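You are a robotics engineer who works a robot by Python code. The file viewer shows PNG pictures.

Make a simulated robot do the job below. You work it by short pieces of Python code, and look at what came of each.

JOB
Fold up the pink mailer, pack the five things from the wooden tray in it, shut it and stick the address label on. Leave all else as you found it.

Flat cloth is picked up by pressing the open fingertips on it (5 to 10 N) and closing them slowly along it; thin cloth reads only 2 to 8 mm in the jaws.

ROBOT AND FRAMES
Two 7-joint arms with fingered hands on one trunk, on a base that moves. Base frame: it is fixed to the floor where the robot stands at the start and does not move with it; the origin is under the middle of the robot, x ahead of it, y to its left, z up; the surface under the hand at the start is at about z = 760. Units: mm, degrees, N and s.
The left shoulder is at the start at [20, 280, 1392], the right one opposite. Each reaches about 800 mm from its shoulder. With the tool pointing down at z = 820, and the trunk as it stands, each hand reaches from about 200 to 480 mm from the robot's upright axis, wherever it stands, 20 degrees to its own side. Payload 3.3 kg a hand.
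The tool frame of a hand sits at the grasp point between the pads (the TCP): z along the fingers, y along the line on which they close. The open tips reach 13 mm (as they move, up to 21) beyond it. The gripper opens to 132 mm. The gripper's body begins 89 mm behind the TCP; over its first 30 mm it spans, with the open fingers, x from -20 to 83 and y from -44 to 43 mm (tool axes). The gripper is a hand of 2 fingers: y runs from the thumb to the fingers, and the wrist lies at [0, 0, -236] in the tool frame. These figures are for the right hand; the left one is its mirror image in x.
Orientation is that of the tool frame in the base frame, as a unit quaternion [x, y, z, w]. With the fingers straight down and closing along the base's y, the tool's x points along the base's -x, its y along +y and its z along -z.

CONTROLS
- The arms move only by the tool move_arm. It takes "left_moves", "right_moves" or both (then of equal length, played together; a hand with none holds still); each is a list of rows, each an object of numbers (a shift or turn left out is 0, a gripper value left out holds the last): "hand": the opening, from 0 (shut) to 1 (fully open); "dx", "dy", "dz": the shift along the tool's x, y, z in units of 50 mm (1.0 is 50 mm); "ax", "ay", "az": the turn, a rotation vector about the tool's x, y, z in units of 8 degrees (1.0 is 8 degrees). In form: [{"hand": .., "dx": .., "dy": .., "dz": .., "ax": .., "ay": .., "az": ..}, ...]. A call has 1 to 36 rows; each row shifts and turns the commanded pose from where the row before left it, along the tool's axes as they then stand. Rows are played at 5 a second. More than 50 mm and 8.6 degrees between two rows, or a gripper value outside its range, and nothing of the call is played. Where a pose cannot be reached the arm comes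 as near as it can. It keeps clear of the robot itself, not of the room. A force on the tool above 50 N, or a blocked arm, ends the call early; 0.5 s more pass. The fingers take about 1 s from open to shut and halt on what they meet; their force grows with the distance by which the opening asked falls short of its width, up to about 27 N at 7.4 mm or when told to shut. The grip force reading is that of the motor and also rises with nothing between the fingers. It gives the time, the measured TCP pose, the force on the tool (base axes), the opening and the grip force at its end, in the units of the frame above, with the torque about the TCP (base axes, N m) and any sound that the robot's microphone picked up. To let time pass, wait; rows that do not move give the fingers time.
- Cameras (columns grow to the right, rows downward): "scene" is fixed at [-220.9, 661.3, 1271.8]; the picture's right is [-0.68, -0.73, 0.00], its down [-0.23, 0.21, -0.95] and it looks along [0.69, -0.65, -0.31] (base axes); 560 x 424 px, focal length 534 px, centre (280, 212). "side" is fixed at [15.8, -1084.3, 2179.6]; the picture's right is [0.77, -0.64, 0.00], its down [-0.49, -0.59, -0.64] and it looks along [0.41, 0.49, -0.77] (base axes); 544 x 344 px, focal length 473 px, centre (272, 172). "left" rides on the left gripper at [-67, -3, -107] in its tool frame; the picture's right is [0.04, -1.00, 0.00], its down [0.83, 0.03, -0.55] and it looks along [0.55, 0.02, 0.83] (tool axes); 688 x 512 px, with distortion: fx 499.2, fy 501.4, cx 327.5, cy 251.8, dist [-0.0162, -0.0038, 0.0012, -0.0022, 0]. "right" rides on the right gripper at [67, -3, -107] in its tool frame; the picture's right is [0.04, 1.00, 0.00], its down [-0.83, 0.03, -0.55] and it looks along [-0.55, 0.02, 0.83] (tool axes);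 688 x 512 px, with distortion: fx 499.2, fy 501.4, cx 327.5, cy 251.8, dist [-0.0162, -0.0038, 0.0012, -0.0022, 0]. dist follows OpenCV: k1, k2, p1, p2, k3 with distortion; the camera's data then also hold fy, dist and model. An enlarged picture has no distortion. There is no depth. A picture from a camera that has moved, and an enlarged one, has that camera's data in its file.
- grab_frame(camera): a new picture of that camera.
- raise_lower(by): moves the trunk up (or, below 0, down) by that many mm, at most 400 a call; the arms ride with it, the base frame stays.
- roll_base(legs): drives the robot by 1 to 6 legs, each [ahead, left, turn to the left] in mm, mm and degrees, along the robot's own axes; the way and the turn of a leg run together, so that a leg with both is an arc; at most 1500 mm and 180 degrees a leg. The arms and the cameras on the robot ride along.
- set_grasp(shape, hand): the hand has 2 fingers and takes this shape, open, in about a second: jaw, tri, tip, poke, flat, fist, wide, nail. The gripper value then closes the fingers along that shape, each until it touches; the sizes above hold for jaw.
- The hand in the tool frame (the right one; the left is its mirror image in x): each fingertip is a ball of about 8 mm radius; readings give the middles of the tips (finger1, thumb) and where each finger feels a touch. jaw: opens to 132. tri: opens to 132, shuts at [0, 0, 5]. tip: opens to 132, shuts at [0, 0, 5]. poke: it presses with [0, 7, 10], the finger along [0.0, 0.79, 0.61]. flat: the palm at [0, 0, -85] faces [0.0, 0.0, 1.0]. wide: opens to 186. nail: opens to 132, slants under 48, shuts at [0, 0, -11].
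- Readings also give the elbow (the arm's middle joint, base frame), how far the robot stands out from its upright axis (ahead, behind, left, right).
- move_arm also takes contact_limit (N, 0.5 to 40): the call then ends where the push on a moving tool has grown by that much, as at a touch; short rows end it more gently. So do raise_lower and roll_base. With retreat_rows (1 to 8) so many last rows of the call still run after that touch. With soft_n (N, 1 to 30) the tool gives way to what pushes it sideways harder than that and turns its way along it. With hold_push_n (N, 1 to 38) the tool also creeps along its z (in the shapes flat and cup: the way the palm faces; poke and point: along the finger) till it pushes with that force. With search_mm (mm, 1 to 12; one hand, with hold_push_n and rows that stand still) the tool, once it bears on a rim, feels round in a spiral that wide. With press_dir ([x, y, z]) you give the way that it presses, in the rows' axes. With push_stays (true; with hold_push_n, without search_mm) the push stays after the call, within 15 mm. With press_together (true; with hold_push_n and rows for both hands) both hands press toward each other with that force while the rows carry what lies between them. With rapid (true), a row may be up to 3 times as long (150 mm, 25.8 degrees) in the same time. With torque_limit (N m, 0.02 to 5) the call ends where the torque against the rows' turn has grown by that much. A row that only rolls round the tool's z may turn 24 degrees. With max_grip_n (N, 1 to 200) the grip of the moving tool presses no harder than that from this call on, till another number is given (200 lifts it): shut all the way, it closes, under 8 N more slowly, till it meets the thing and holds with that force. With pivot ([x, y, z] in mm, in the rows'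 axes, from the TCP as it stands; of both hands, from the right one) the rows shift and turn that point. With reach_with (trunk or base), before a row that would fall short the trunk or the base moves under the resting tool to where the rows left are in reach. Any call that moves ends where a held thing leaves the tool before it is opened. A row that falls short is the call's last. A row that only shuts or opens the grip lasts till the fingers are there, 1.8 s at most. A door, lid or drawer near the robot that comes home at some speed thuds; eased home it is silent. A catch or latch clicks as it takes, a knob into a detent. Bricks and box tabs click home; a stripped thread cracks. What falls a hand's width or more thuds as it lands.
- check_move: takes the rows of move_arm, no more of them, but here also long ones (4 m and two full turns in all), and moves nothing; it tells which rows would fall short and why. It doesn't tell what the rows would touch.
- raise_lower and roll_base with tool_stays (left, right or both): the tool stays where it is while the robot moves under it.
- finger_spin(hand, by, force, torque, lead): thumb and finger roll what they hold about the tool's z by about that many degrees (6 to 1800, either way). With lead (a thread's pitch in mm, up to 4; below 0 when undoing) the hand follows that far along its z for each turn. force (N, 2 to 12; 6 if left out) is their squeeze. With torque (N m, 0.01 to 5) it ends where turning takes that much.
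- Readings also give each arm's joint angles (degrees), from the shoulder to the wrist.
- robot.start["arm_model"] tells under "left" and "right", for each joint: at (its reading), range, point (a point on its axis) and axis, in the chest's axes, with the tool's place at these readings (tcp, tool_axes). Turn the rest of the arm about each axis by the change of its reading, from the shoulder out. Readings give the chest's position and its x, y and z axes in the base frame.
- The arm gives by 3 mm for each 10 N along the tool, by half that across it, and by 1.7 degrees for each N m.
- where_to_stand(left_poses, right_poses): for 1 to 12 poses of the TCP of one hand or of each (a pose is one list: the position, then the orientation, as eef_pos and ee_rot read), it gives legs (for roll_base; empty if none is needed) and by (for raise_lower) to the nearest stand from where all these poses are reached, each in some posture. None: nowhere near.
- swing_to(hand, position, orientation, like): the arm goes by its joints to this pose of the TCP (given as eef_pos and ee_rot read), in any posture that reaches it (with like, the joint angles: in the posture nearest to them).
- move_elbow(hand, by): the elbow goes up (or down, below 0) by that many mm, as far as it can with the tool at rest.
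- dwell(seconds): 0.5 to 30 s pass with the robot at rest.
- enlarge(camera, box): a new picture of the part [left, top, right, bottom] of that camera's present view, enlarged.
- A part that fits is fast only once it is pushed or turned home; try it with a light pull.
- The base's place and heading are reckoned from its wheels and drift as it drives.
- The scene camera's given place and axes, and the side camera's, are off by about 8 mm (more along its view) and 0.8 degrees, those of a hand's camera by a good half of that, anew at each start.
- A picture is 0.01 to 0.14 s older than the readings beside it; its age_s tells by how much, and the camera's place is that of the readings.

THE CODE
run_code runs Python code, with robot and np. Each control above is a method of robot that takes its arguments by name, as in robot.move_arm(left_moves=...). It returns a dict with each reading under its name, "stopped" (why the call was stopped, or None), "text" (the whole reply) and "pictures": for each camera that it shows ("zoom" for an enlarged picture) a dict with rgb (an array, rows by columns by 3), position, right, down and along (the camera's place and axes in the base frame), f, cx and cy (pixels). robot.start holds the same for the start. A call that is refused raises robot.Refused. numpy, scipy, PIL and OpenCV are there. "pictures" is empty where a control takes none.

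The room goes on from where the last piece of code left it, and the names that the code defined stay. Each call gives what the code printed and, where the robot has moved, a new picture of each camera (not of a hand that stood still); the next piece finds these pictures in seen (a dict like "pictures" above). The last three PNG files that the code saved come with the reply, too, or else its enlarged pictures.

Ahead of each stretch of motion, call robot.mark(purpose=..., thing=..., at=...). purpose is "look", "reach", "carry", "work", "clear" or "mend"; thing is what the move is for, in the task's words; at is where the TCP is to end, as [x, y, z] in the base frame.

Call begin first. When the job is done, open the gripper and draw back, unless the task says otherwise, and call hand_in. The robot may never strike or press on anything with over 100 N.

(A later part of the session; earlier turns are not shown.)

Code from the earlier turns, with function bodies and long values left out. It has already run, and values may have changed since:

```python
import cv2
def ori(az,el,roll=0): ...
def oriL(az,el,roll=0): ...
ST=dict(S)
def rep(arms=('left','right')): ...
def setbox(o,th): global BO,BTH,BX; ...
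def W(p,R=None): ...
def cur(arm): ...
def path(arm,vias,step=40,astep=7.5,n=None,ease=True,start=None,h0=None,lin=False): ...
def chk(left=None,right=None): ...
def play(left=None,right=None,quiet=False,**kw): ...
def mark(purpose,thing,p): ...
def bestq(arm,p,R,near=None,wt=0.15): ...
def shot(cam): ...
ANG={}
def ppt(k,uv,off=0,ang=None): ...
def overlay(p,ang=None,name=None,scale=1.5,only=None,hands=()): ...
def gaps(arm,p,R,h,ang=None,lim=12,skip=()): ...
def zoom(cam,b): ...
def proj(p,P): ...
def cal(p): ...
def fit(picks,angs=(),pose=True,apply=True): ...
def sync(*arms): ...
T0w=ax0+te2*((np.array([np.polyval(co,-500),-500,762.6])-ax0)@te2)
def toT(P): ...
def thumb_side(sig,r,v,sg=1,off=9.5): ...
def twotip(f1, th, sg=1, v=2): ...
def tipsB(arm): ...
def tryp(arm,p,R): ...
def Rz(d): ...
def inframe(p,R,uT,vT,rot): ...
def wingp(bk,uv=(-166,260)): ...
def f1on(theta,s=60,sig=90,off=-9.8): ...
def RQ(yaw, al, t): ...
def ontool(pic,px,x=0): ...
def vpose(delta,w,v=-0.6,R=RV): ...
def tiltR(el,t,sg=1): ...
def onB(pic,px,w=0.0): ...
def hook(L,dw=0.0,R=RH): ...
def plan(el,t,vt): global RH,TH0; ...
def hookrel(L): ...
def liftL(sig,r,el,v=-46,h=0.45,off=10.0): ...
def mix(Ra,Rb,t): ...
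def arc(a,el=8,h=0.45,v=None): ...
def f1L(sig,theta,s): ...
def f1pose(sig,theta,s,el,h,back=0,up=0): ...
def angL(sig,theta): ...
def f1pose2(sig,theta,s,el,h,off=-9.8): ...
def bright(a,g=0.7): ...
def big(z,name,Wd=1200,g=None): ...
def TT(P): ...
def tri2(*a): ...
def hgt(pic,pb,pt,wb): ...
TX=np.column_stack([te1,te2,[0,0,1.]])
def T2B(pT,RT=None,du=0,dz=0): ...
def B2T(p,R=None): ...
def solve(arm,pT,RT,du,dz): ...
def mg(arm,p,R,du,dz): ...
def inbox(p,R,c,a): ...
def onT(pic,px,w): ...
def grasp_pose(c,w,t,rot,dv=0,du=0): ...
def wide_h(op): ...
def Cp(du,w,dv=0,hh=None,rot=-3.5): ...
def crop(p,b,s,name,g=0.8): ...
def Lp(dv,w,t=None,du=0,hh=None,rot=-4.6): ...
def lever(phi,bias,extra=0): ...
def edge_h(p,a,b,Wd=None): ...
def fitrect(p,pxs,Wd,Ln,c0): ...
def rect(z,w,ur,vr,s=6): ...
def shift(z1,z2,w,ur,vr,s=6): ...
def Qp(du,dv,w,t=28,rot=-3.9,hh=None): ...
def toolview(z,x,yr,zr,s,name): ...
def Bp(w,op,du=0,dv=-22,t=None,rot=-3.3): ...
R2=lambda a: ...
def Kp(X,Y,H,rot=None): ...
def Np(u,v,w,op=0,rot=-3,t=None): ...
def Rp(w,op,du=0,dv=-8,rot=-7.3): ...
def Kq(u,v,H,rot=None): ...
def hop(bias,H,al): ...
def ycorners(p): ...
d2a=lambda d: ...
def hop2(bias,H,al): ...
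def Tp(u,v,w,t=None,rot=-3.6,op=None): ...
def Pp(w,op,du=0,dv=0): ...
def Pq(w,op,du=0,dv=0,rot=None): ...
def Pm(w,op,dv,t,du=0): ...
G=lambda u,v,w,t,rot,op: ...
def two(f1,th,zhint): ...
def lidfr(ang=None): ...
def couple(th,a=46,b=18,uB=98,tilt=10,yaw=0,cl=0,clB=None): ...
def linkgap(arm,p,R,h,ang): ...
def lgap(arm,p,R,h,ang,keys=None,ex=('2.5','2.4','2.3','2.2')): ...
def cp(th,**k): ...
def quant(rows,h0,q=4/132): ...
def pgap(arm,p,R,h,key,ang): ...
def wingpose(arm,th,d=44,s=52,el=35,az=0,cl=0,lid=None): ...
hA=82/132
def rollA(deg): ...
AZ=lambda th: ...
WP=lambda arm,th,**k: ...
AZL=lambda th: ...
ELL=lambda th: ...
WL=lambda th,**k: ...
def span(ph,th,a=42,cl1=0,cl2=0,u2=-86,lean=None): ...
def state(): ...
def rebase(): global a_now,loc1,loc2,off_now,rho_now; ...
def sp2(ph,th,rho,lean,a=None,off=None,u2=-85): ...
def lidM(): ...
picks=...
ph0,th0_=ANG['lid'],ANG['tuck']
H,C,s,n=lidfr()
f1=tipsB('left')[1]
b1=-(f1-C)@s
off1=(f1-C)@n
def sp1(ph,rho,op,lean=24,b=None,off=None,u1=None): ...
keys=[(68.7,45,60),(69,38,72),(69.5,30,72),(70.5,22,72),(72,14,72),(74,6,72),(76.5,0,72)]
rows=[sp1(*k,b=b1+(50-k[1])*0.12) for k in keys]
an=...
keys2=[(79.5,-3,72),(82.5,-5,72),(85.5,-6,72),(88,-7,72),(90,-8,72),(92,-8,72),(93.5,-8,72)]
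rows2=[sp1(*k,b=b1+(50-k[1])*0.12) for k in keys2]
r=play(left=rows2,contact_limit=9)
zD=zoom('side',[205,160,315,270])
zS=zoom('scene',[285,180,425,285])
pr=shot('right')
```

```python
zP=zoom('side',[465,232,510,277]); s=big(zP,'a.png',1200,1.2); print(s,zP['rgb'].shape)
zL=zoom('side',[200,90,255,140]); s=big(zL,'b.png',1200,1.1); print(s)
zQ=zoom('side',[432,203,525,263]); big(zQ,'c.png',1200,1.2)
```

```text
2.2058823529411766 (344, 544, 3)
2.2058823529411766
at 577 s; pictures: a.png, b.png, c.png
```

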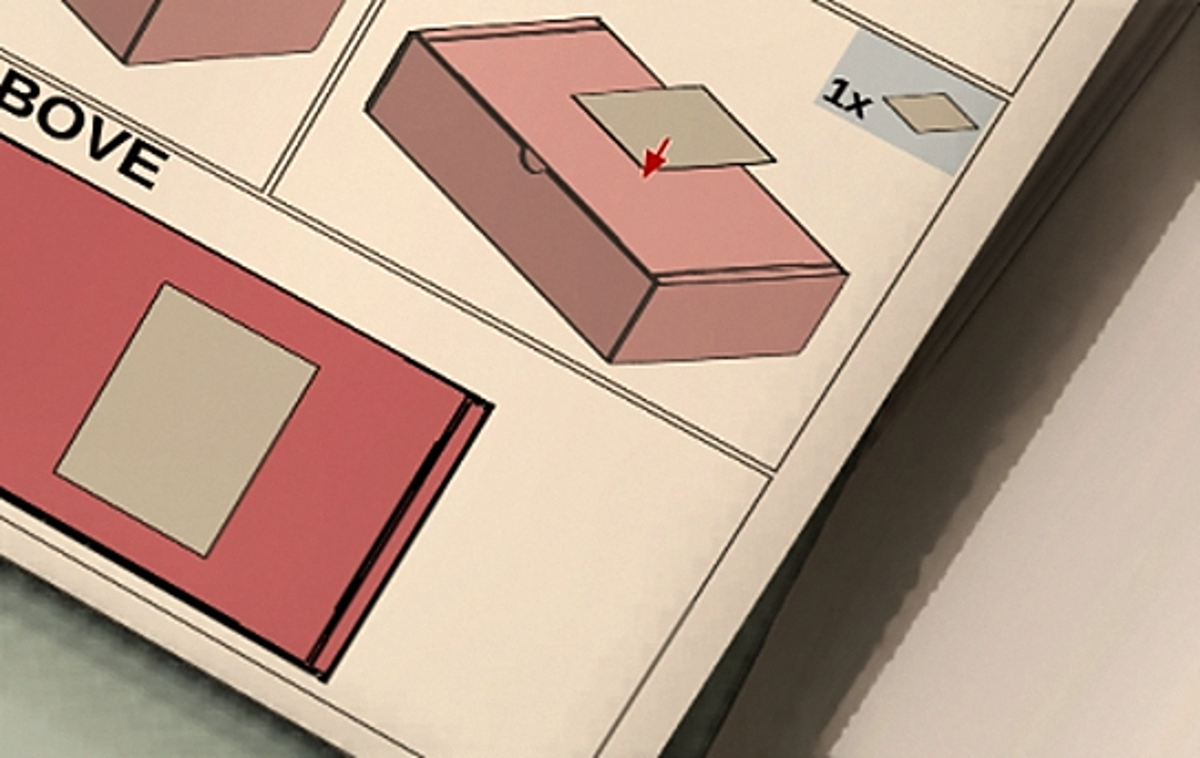

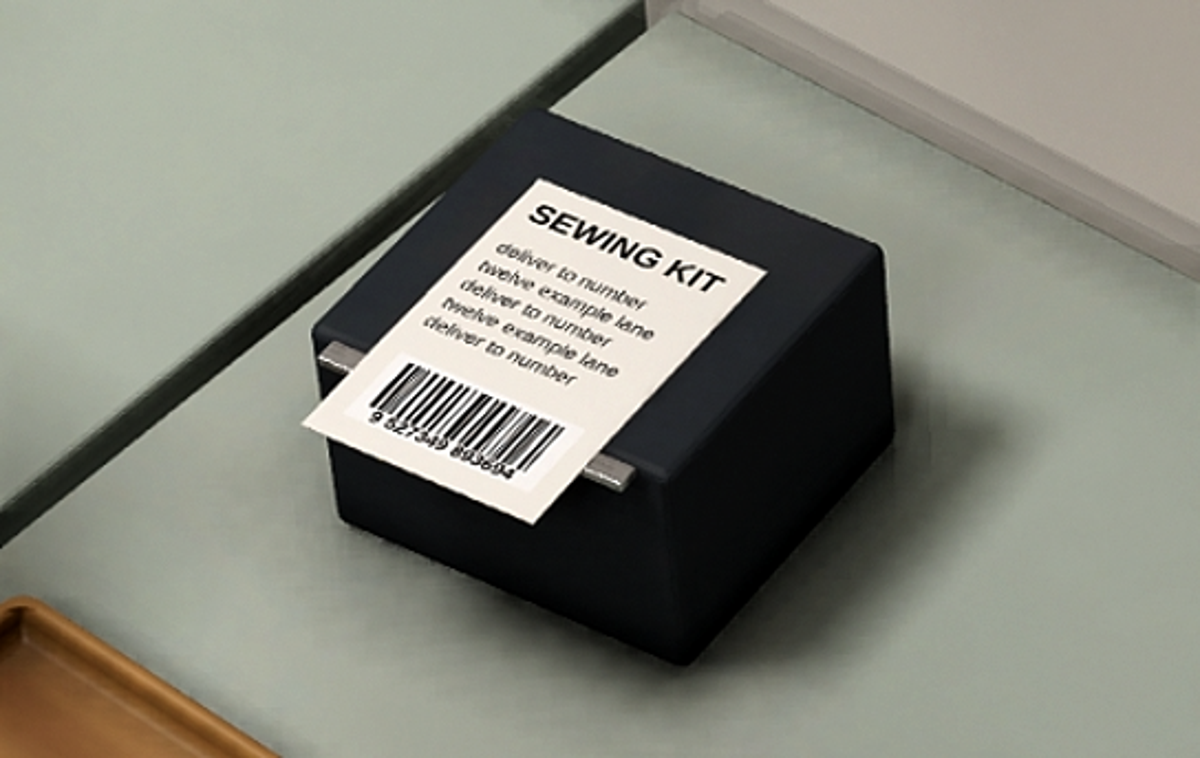

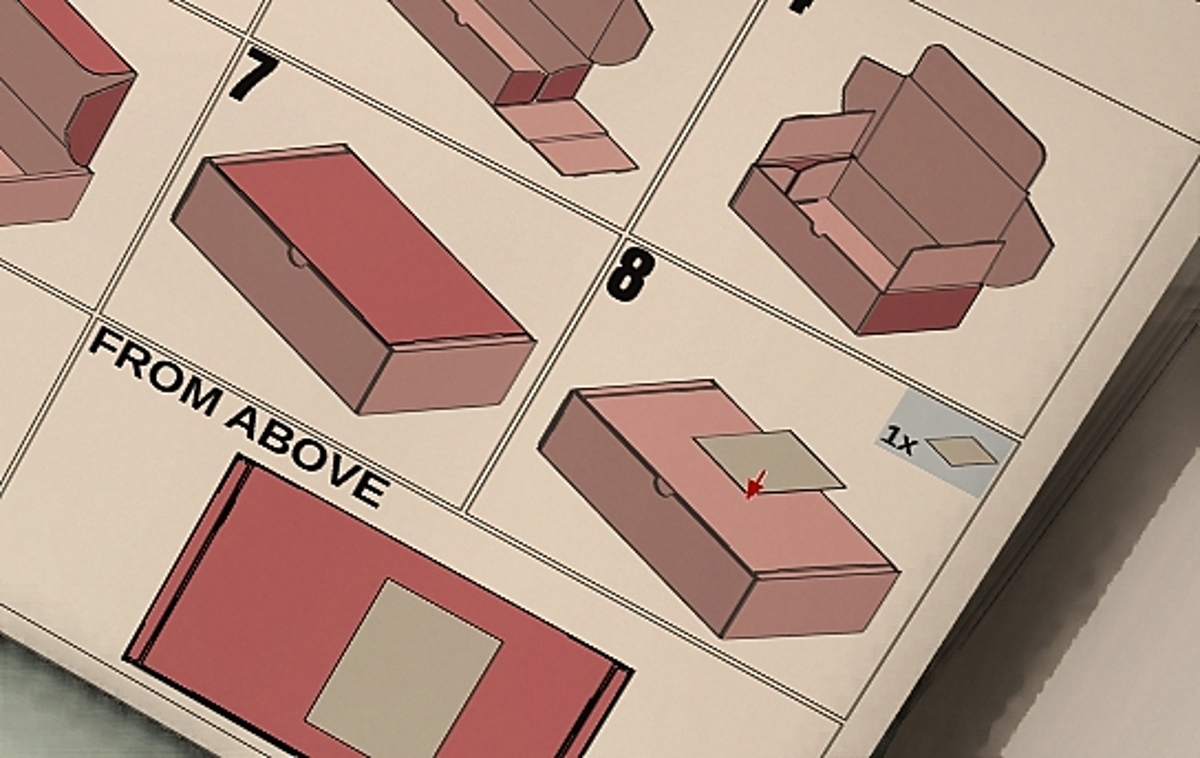

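```python
zP=zoom('side',[436,234,502,282]); s=big(zP,'a.png',1200,1.2)
zL=zoom('side',[200,90,255,140]); sL=1200/544
for nm,px in [('FL',(301,425)),('FR',(533,524)),('BR',(767,270)),('BL',(539,178)),('barR',(625,486)),('barL',(320,360)),('topFR',(667,476)),('topFL',(313,330)),('topBR',(883,247))]:
    print(nm,onT(zL,(px[0]/sL,px[1]/sL),72))
print(ST['chest position'],ST['stands out'],ST['trunk travel left (down, up)'],ST['robot x, y, heading'])
print(TT(ST['chest position']))
```

```text
FL [-547.1  442.1   72. ]
FR [-471.6  451.5   72. ]
BR [-486.6  566.2   72. ]
BL [-562.   556.6   72. ]
barR [-461.6  477.5   72. ]
barL [-560.4  464.3   72. ]
topFR [-455.2  487.3   72. ]
topFL [-570.1  472.    72. ]
topBR [-467.1  593.    72. ]
[163.7, -501.2, 1114.9] [478.0, 284.0, 607.0, 500.0] [-396.0, 364.0] [152.1, -506.1, 14.5]
[  -2.  -244.4  352.3]
at 577 s; pictures: a.png
```

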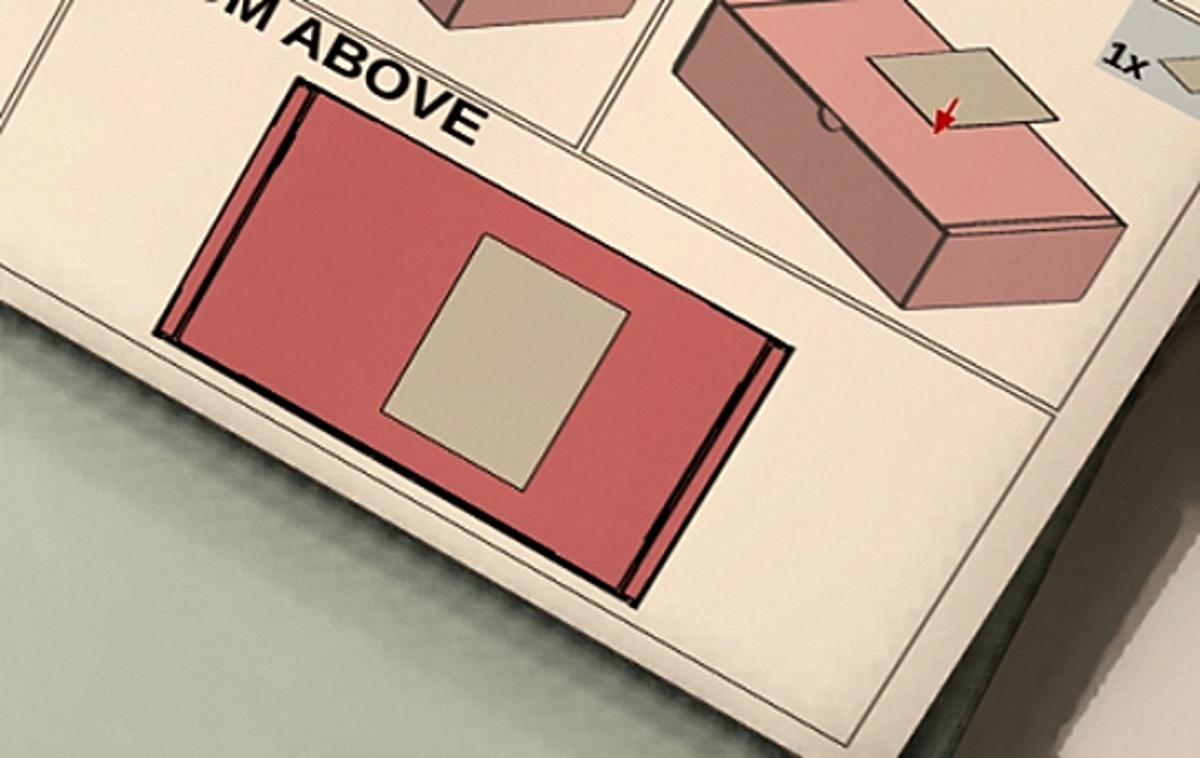

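```python
Hm=cv2.getPerspectiveTransform(np.float32([(299,77),(794,349),(636,608),(153,334)]),np.float32([(-129.5,82.5),(129.5,82.5),(129.5,-82.5),(-129.5,-82.5)]))
print(cv2.perspectiveTransform(np.float32([[(484,234),(629,313),(523,492),(382,410)]]),Hm).round(1))
from scipy.spatial.transform import Rotation as RQ_
def pose7(p,R):
    P,Rw=W(p,R); return [float(x) for x in P]+[float(x) for x in RQ_.from_matrix(Rw).as_quat()]
Lrot=7.3; Ld=np.array([-np.sin(np.radians(Lrot)),np.cos(np.radians(Lrot)),0]); Lf=np.array([-509.4,446.8,72.])
def Lpose(depth,el=12,roll=90,dw=0,du=0,op=0):
    RT=oriL(Lrot,el,roll); tm=Lf+depth*Ld+[0,0,dw]+du*np.array([Ld[1],-Ld[0],0])
    return T2B(tm-4.5*RT[:,2],RT)+(op/132,)
for roll in (90,-90):
  for el in (0,6,12,18):
    pk=Lpose(11,el,roll); print('pick',roll,el,pk[1][:,1].round(2),bestq('left',*pk[:2]))
pk=Lpose(11,12,90)
pl_=(np.array([18,-50,113.]),oriL(0,18,90)); print('place',bestq('left',*pl_))
prs=(np.array([18,40,92.]),ori(70,50,0))
for nm,kw in [('pick',dict(left_poses=[pose7(*pk[:2])])),('place',dict(left_poses=[pose7(*pl_)])),('both',dict(left_poses=[pose7(*pk[:2]),pose7(*pl_)])),('place+R',dict(left_poses=[pose7(*pl_)],right_poses=[pose7(*prs)])),('all',dict(left_poses=[pose7(*pk[:2]),pose7(*pl_)],right_poses=[pose7(*prs)]))]:
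    try:
        o=robot.where_to_stand(**kw); print(nm,o['text'][:300])
    except Exception as e: print(nm,e)
```

```text
[[[-18.3  56.1]
  [ 57.4  56.6]
  [ 57.8 -57.4]
  [-17.8 -56.2]]]
pick 90 0 [-0. -0.  1.] None
pick 90 6 [-0.02  0.1   0.99] (array([ 50.,  27., -25.,  28.,   1.,  12.,  36.]), 26, array([-266., -177.,  192.]))
pick 90 12 [-0.03  0.2   0.98] (array([ 51.,  32., -36.,  37.,  -0.,   1.,  48.]), 35, array([-287., -185.,  199.]))
pick 90 18 [-0.05  0.3   0.95] (array([ 60.,  39., -64.,  40.,   0.,  -5.,  72.]), 38, array([-309., -181.,  231.]))
pick -90 0 [ 0.  0. -1.] None
pick -90 6 [ 0.02 -0.1  -0.99] (array([  50.,   27.,  -25.,   28.,    1.,   12., -144.]), 26, array([-266., -177.,  192.]))
pick -90 12 [ 0.03 -0.2  -0.98] (array([  51.,   32.,  -36.,   37.,   -0.,    1., -132.]), 35, array([-287., -185.,  199.]))
pick -90 18 [ 0.05 -0.3  -0.95] (array([  60.,   39.,  -64.,   40.,    0.,   -5., -108.]), 38, array([-309., -181.,  231.]))
place None
pick legs: [[0.0, 0.0, -15.0]]
by: -100.0
place legs: []
by: 100.0
both legs: [[0.0, 0.0, -30.0]]
by: 100.0
place+R legs: [[0.0, 0.0, 15.0]]
by: 0.0
all legs: None
by: None
at 577 s; pictures: scene, side
```

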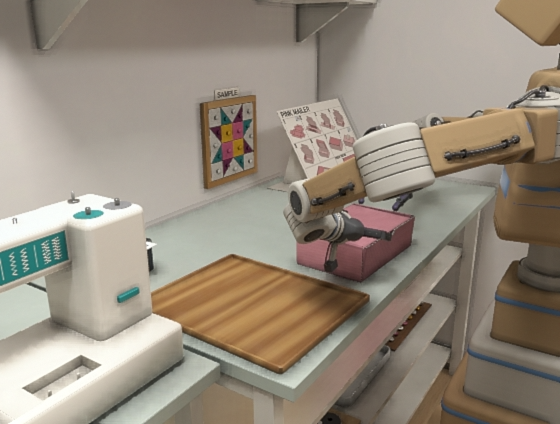

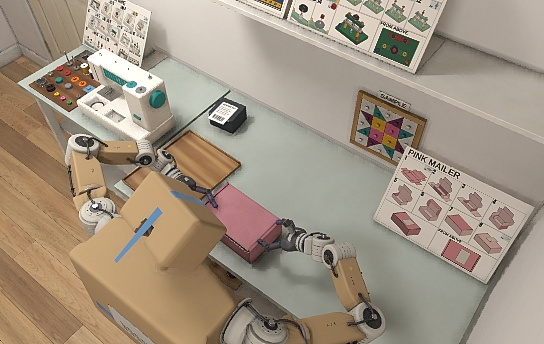

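```python
ANG.update({'lid':92,'tuck':89,'wingL':89,'wingR':89})
def mgs(arm,p,R,dl,db):
    pT,RT=B2T(p,R); q=bestq(arm,*T2B(pT+[dl,db,0],RT)); return '--' if q is None else '%2d'%q[1]
P_place=(np.array([20,-50,113.]),oriL(0,18,90)); P_back=(np.array([20,-85,118.]),oriL(0,18,90))
Rp_=ori(80,50,0)
for db in (40,70,100,130):
    print('back',db,' | '.join('left %d: %s %s / %s %s'%(dl,mgs('left',*P_place,dl,db),mgs('left',*P_back,dl,db),mgs('right',np.array([20,48,92.]),Rp_,dl,db),mgs('right',np.array([0,-20,92.]),Rp_,dl,db)) for dl in (0,60,120,160)))
sync('left'); p0,R0=cur('left')
pre=Lpose(-30,9,90,dw=0,op=26)
via=[(p0+[-3,0,22],R0,72/132),(np.array([-160,-35,145.]),mix(R0,pre[1],0.25),60/132),(np.array([-270,80,140.]),mix(R0,pre[1],0.65),40/132),(pre[0]+[22,-60,22],mix(R0,pre[1],0.95),26/132),pre]
rowsL=path('left',via,step=40)
for r_ in rowsL: print(r_[0].round(0),round(r_[2]*132),gaps('left',*r_,lim=25),B2T(r_[0]-236*r_[1][:,2]).round(0))
chk(left=rowsL+[Lpose(-10,9,90,op=26),Lpose(11,9,90,op=26)])
```

```text
back 40 left 0: -- -- / 20 16 | left 60: -- -- / 16 12 | left 120: -- -- / 16  8 | left 160: -- -- / 17  8
back 70 left 0:  6 -- / -- 16 | left 60:  5 -- / 21 12 | left 120:  5 -- / 20 12 | left 160: -- -- / 20 12
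back 100 left 0: 13  5 / --  8 | left 60: 11  3 / 22 16 | left 120: 11  4 / 24 16 | left 160: -- -- / 24 16
back 130 left 0: 20 12 / -- -- | left 60: 17 10 / -- 20 | left 120: 17 10 / 24 20 | left 160: -- -- / 28 20
[-95. -70. 114.] 72 {'lid': (22.3, 't2.5')} [-443.   99.  207.]
[-104.  -68.  126.] 70 {} [-459.   85.  203.]
[-117.  -62.  135.] 67 {} [-476.   74.  196.]
[-132.  -53.  141.] 65 {} [-492.   65.  187.]
[-147.  -44.  144.] 62 {} [-506.   56.  176.]
[-161.  -34.  145.] 60 {} [-516.   46.  165.]
[-175.  -24.  145.] 57 {} [-523.   38.  153.]
[-188.  -11.  145.] 55 {} [-527.   31.  143.]
[-202.    3.  144.] 52 {} [-529.   26.  135.]
[-216.   18.  144.] 50 {} [-528.   24.  128.]
[-230.   34.  143.] 47 {} [-525.   23.  123.]
[-244.   50.  142.] 45 {} [-521.   24.  119.]
[-258.   67.  141.] 42 {} [-516.   27.  118.]
[-273.   84.  140.] 39 {} [-510.   32.  118.]
[-289.  100.  136.] 37 {} [-504.   39.  118.]
[-306.  116.  130.] 35 {} [-498.   48.  118.]
[-322.  134.  122.] 32 {} [-493.   60.  117.]
[-339.  153.  112.] 30 {} [-487.   77.  117.]
[-354.  175.  102.] 28 {} [-480.   99.  117.]
[-368.  201.   92.] 26 {} [-475.  126.  118.]
[-381.  235.   79.] 26 {} [-476.  163.  112.]
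[-386.  252.   73.] 26 {'table': (22.0, 't0.5')} [-475.  181.  110.]
left_moves 24 every row is in reach
left fingertips at the last pose, as now bent (base frame): [[736.0, 159.0, 876.0], [722.0, 155.0, 789.0]]
at 577 s; pictures: scene, side
```

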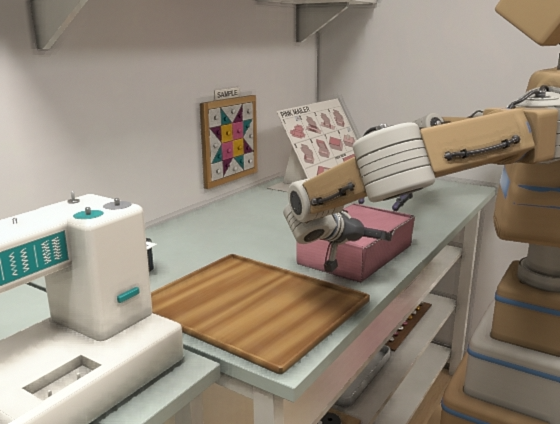

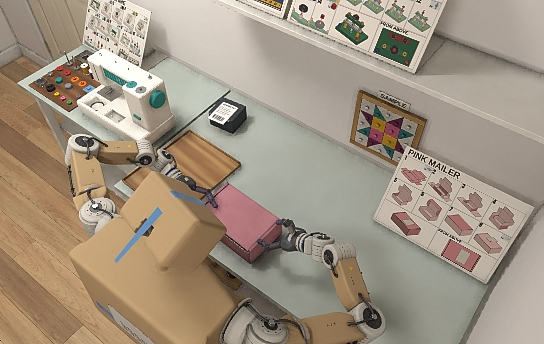

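```python
sync('right'); pr0,Rr0=cur('right')
rR=[(pr0+[2,0,14],Rr0,hA),(pr0+[10,0,34],Rr0,hA),(pr0+[20,0,52],Rr0,hA)]
mark('clear','pink mailer',rowsL[2][0])
r=play(left=[(p0+[-1,0,9],R0,72/132)]+rowsL[:2],right=rR); print(r['stopped'],r.get('heard')); rep(['left','right'])
zD=zoom('side',[205,160,315,270]); big(zD,'c.png',1088,1.2)
zS=zoom('scene',[285,180,425,285]); big(zS,'a.png',1120,1.2)
pr=shot('right'); big(pr,'b.png',1032,1.2)
```

```text
left joints allow a turn about the tool's z of: [150.0, -210.0]|right joints allow a turn about the tool's z of: [20.0, -340.0]
None None
left t 578.4 box [-103.3  -64.9  124.5] cmd-meas [-0.7 -2.7  1.6] ang 0.9 F [-0.6 -0.4  0.5] w 68.6 g 0.1 q [  90   73 -111  104  -21   52  -31]
right t 578.4 box [151.2   8.9 131.6] cmd-meas [ 0.7  2.3 10. ] ang 1.3 F [ 0.1 -0.5 -0.7] w 81.2 g 0.1 q [ 66  39 -62 106 -51  10 153]
at 578 s; pictures: scene, right, left, side, c.png, a.png, b.png
```

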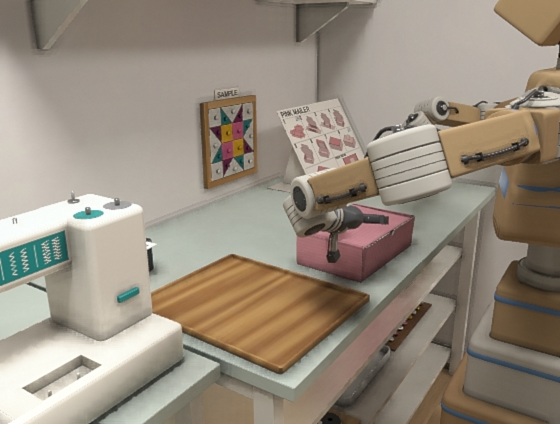

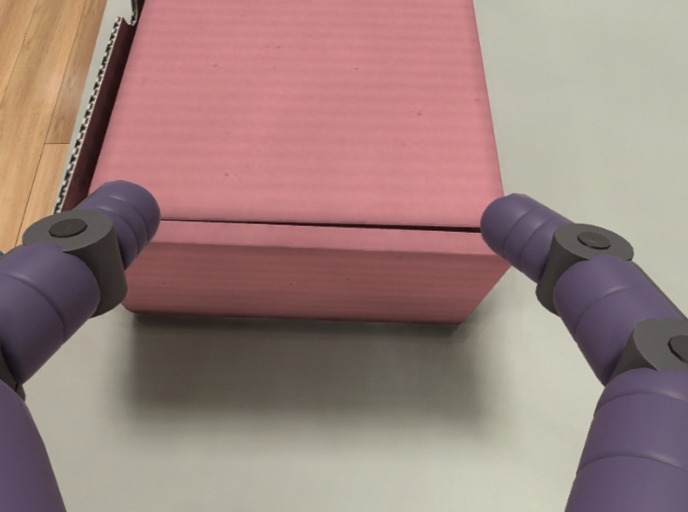

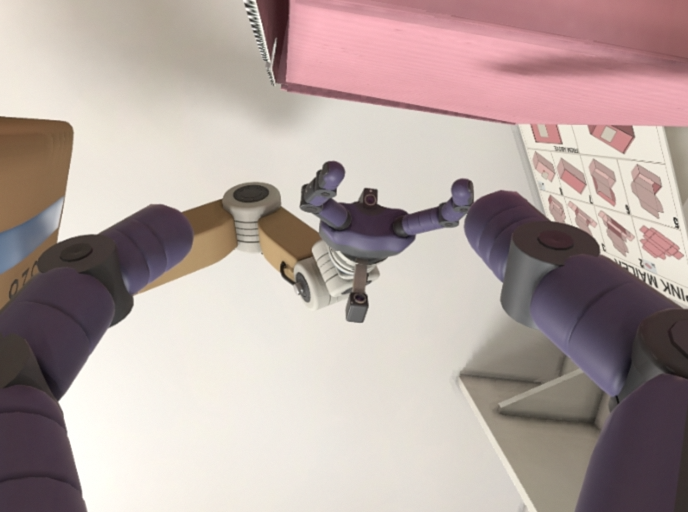

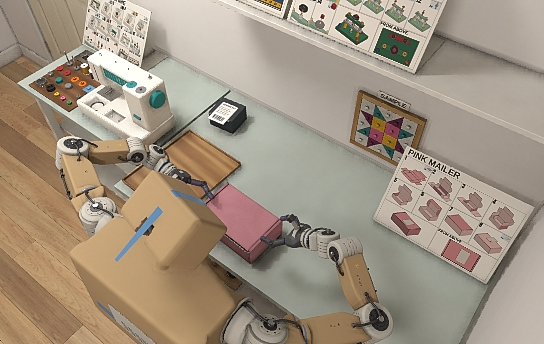

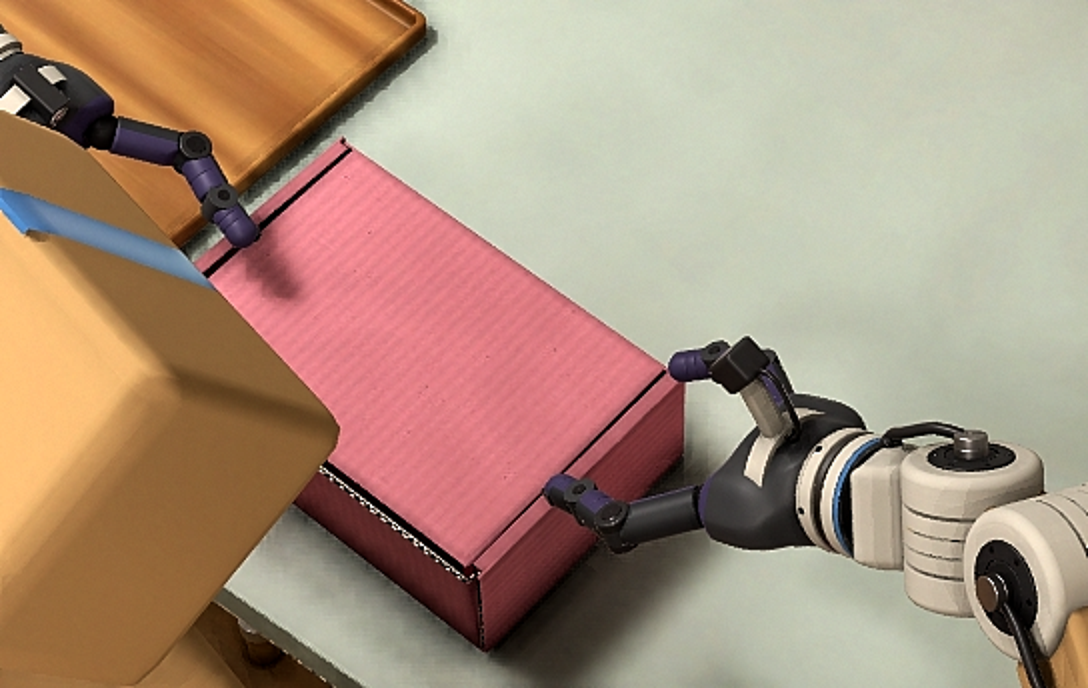

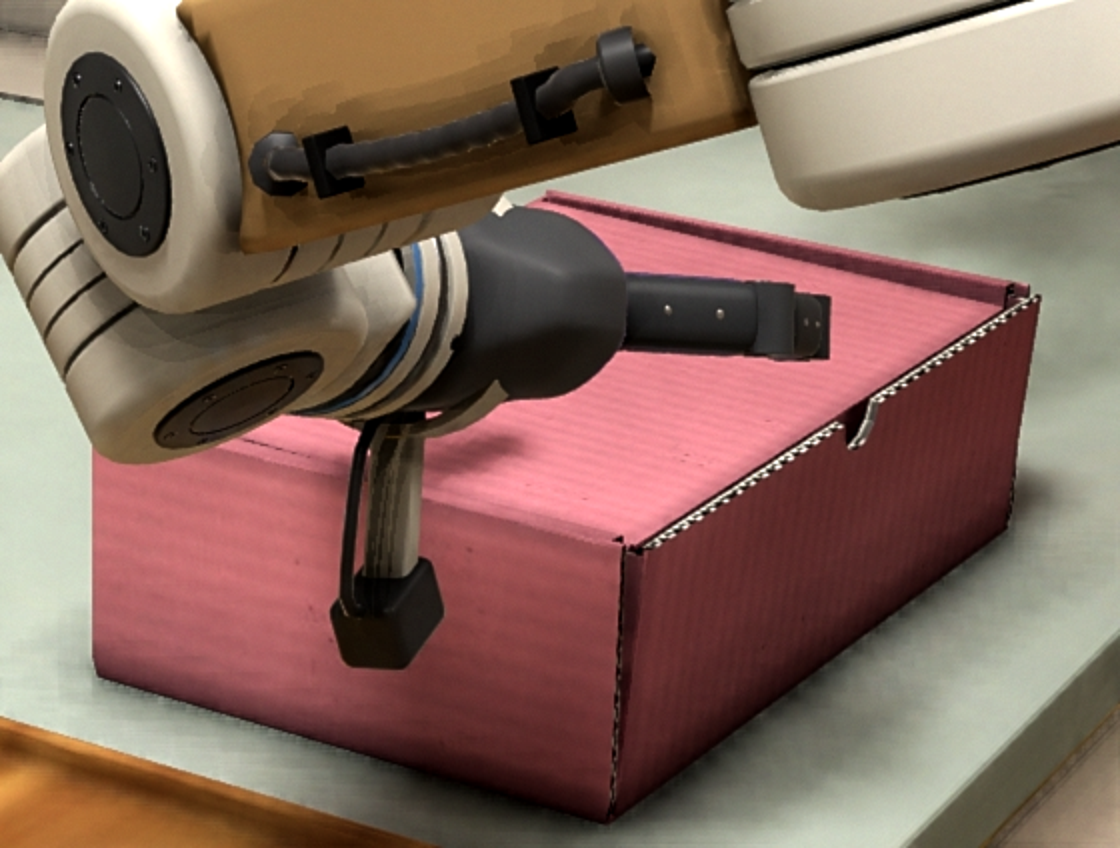

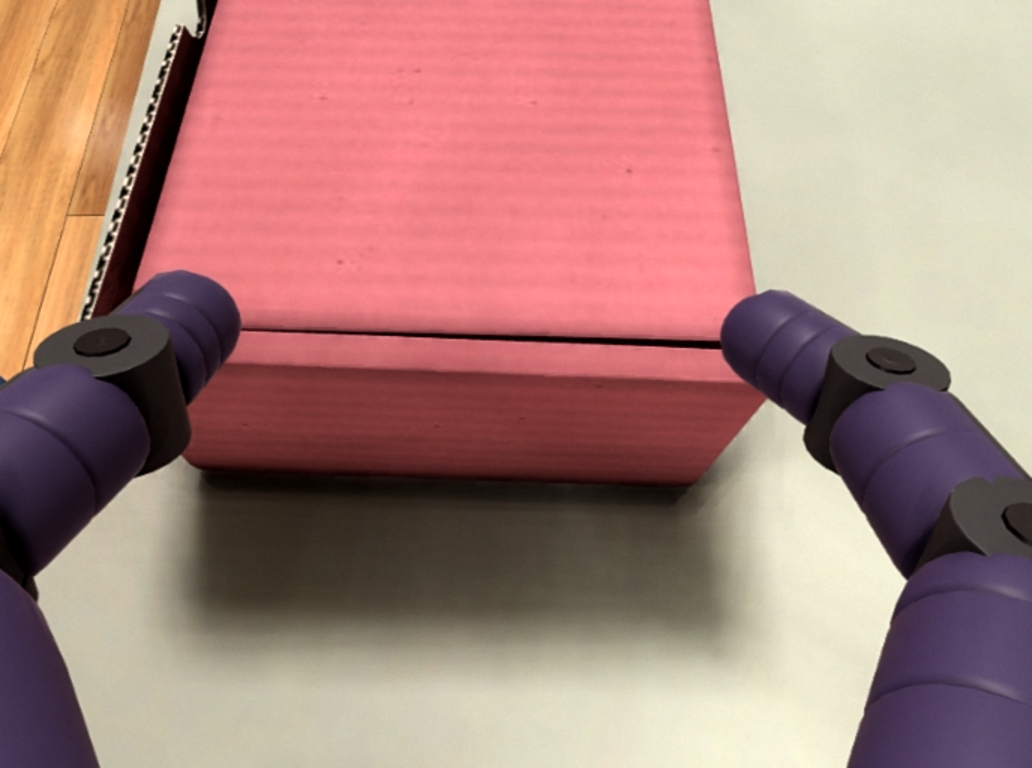

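```python
sync('right')
mark('reach','address label',Lpose(11,9)[0])
r=play(left=rowsL[2:]); print(r['stopped']); rep(['left']); print([TT(W(t)) for t in tipsB('left')])
pl=shot('left'); big(pl,'a.png',1376,1.2)
zL=zoom('side',[195,90,255,150]); big(zL,'b.png',1088,1.1)
```

```text
left joints allow a turn about the tool's z of: [290.0, -320.0]
None
left t 583.4 box [-384.2  254.8   71.5] cmd-meas [-2.1 -2.4  1.2] ang 0.8 F [ 0.4 -0.3  0.1] w 25.5 g 0.0 q [ 57  49 -85  59  23 -15  83]
[array([-503.6,  423.1,   90.9]), array([-502.9,  416. ,   48.9])]
at 583 s; pictures: scene, left, side, a.png, b.png
```

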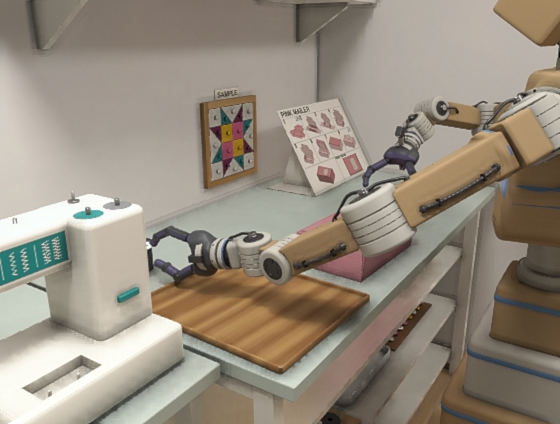

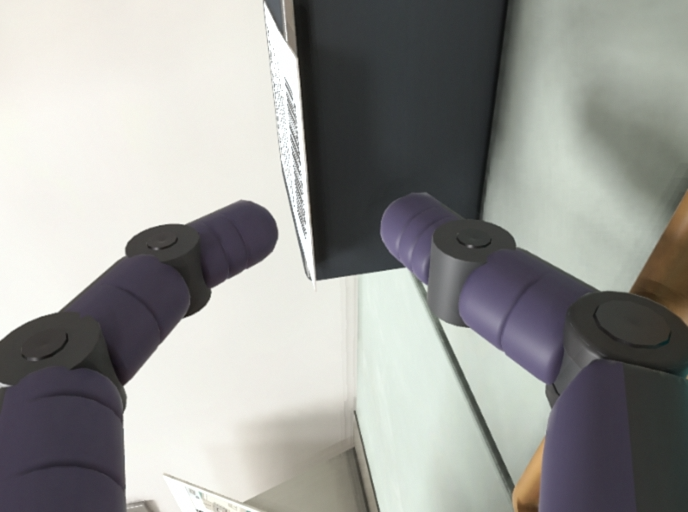

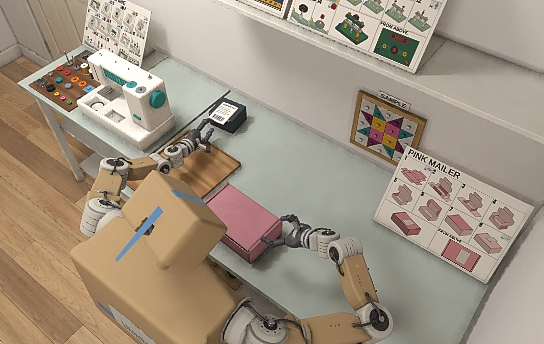

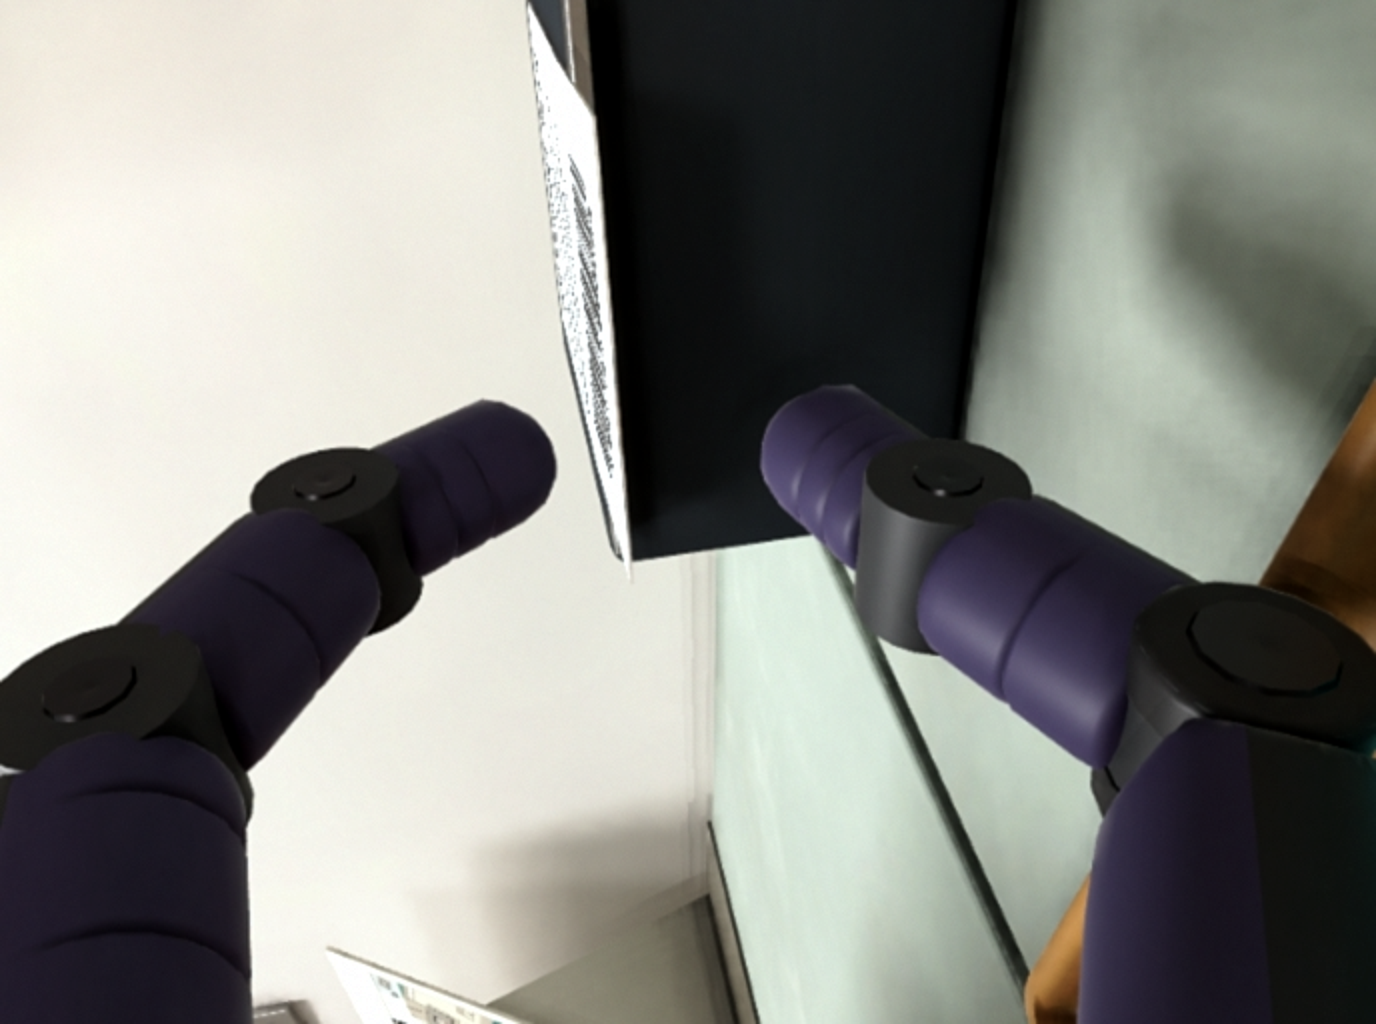

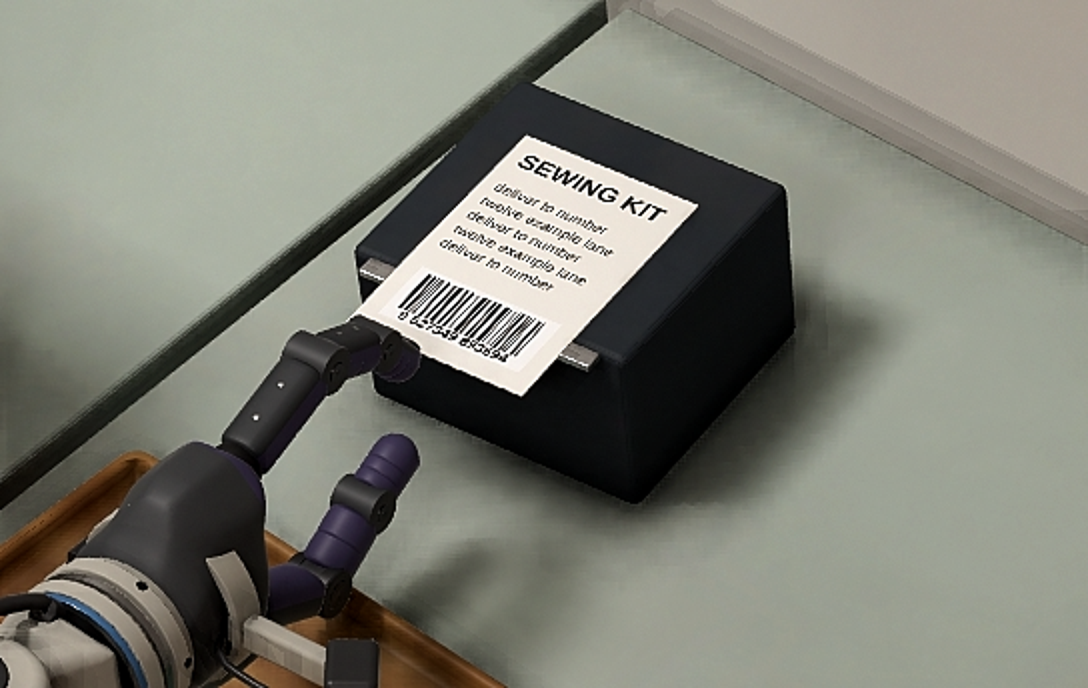

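```python
zL0=[p for p in [zL]][0]
fr=tri2((cal(pl),(595/2,115/2)),(cal(zL),(523/2,396/2))); print('FR',TT(fr[0]),fr[1])
cS=cal(zL)['position']; PFL=T0w+TX@np.array([-547.1,442.1,72.]); pxFL=proj(cal(zL),PFL)
fl=tri2((cal(pl),(631/2,580/2)),(cal(zL),tuple(pxFL))); print('FL',TT(fl[0]),fl[1])
br=tri2((cal(pl),(529/2,8/2)),(cal(zL),(698/2,205/2))); print('BR',TT(br[0]),br[1])
# where the fingertips appear in the same cameras
ft=tri2((cal(pl),(497/2,463/2)),(cal(zL),(399/2,360/2))); tt=tri2((cal(pl),(828/2,455/2)),(cal(zL),(397/2,455/2)))
print('tips seen',TT(ft[0]),ft[1],TT(tt[0]),tt[1],'read',[TT(W(t)) for t in tipsB('left')])
```

```text
FR [-471.2  451.6   72. ] [0.0, 0.0]
FL [-545.8  442.1   72.7] [0.6, 0.6]
BR [-486.8  565.1   72.8] [0.8, 0.8]
tips seen [-504.   425.5   90.4] [0.3, 0.3] [-503.9  418.1   49.5] [0.2, 0.2] read [array([-503.6,  423.1,   90.9]), array([-502.9,  416. ,   48.9])]
at 583 s; pictures: none, as the robot has not moved
```

```python
Lf=np.array([-508.5,446.8,72.3])
mark('reach','address label',Lpose(10,9)[0])
r=play(left=[Lpose(-16,9,op=26,dw=1),Lpose(-3,9,op=20,dw=1),Lpose(6,9,op=20,dw=1),Lpose(9.5,9,op=20,dw=1)])
tp=[toT(W(t)) for t in tipsB('left')]; m=(tp[0]+tp[1])/2-Lf; print(np.round(tp,1),'depth',m@Ld,'dw',m[2],'du',m@[Ld[1],-Ld[0],0]); rep(['left'])
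pl=shot('left'); big(pl,'a.png',1032,1.2)
```

```text
left joints allow a turn about the tool's z of: [300.0, -320.0]
[[-509.3  462.6   87.1]
 [-508.4  456.6   51.6]] depth 12.728245732701351 dw -2.9499999999999744 du 1.2560864342374967
left t 584.9 box [-391.2  294.3   71.4] cmd-meas [-0.9 -3.   2.6] ang 0.8 F [-0.  -0.6 -0.1] w 20.2 g 0.0 q [ 60  38 -83  38  19  -5  85]
at 585 s; pictures: scene, left, side, a.png
```

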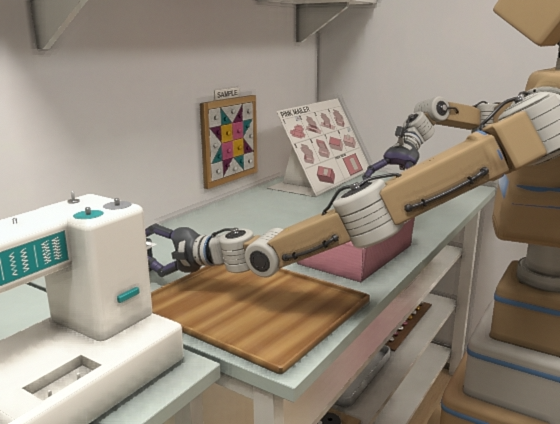

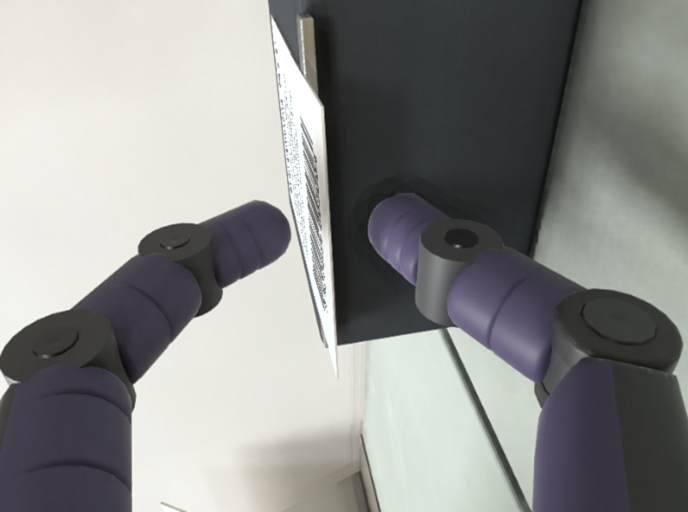

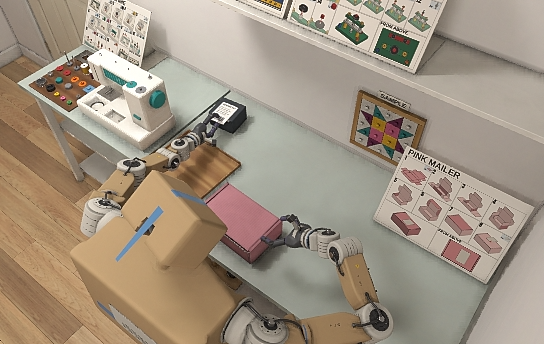

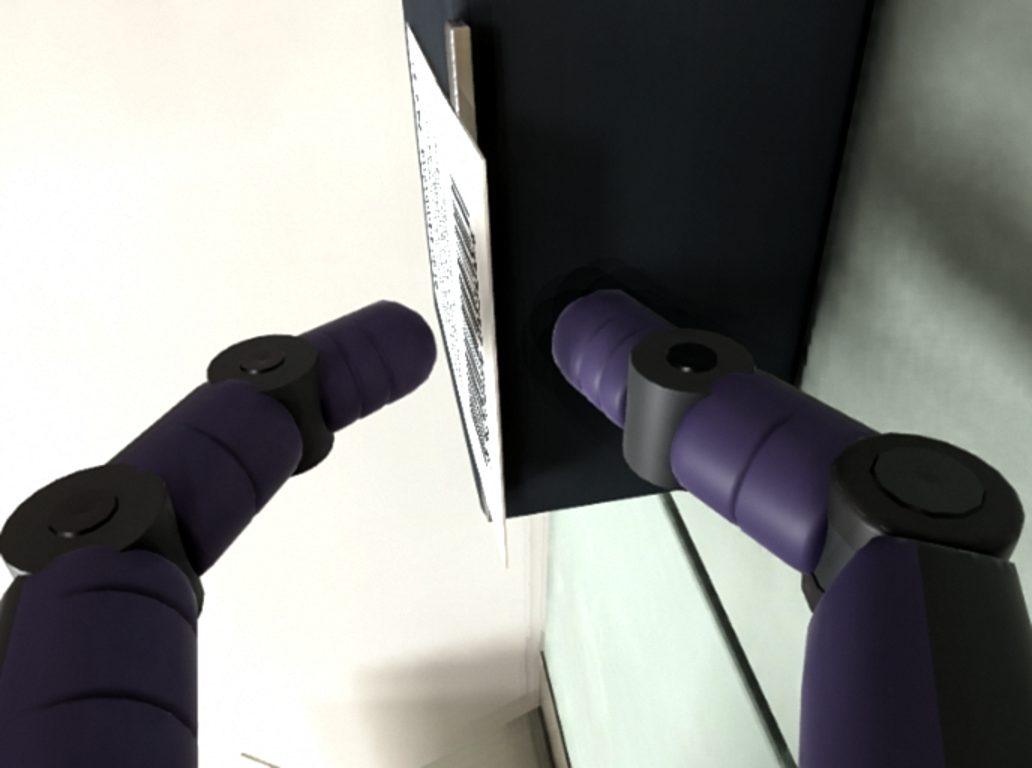

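```python
p0,R0=cur('left'); LdB=BX.T@TX@Ld
p1=p0+[0,0,3]-1.0*LdB
r=play(left=[(p1,R0,20/132)]+[(p1,R0,0.0)]*2,max_grip_n=18)
rep(['left']); tp=[toT(W(t)) for t in tipsB('left')]; m=(tp[0]+tp[1])/2-Lf; print(np.round(tp,1),'depth',m@Ld,'dw',m[2],ST.get('left_touch'),ST['left_moment'])
pl=shot('left'); big(pl,'a.png',1032,1.2)
zL=zoom('side',[195,90,255,150]); big(zL,'b.png',1088,1.1)
```

```text
left joints allow a turn about the tool's z of: [300.0, -320.0]
left t 586.6 box [-391.4  292.3   74.8] cmd-meas [-0.5 -2.   2.2] ang 0.8 F [-0.7  2.9  0.6] w 0.0 g 18.1 q [ 60  39 -83  41  19  -6  84]
[[-509.   457.9   81. ]
 [-509.2  456.    70.3]] depth 10.132843525387214 dw 3.34999999999998 [[1.0, 2.3, 5.5], [-0.7, 1.6, 2.8]] [0.03, -0.03, 0.03]
at 587 s; pictures: scene, left, side, a.png, b.png
```

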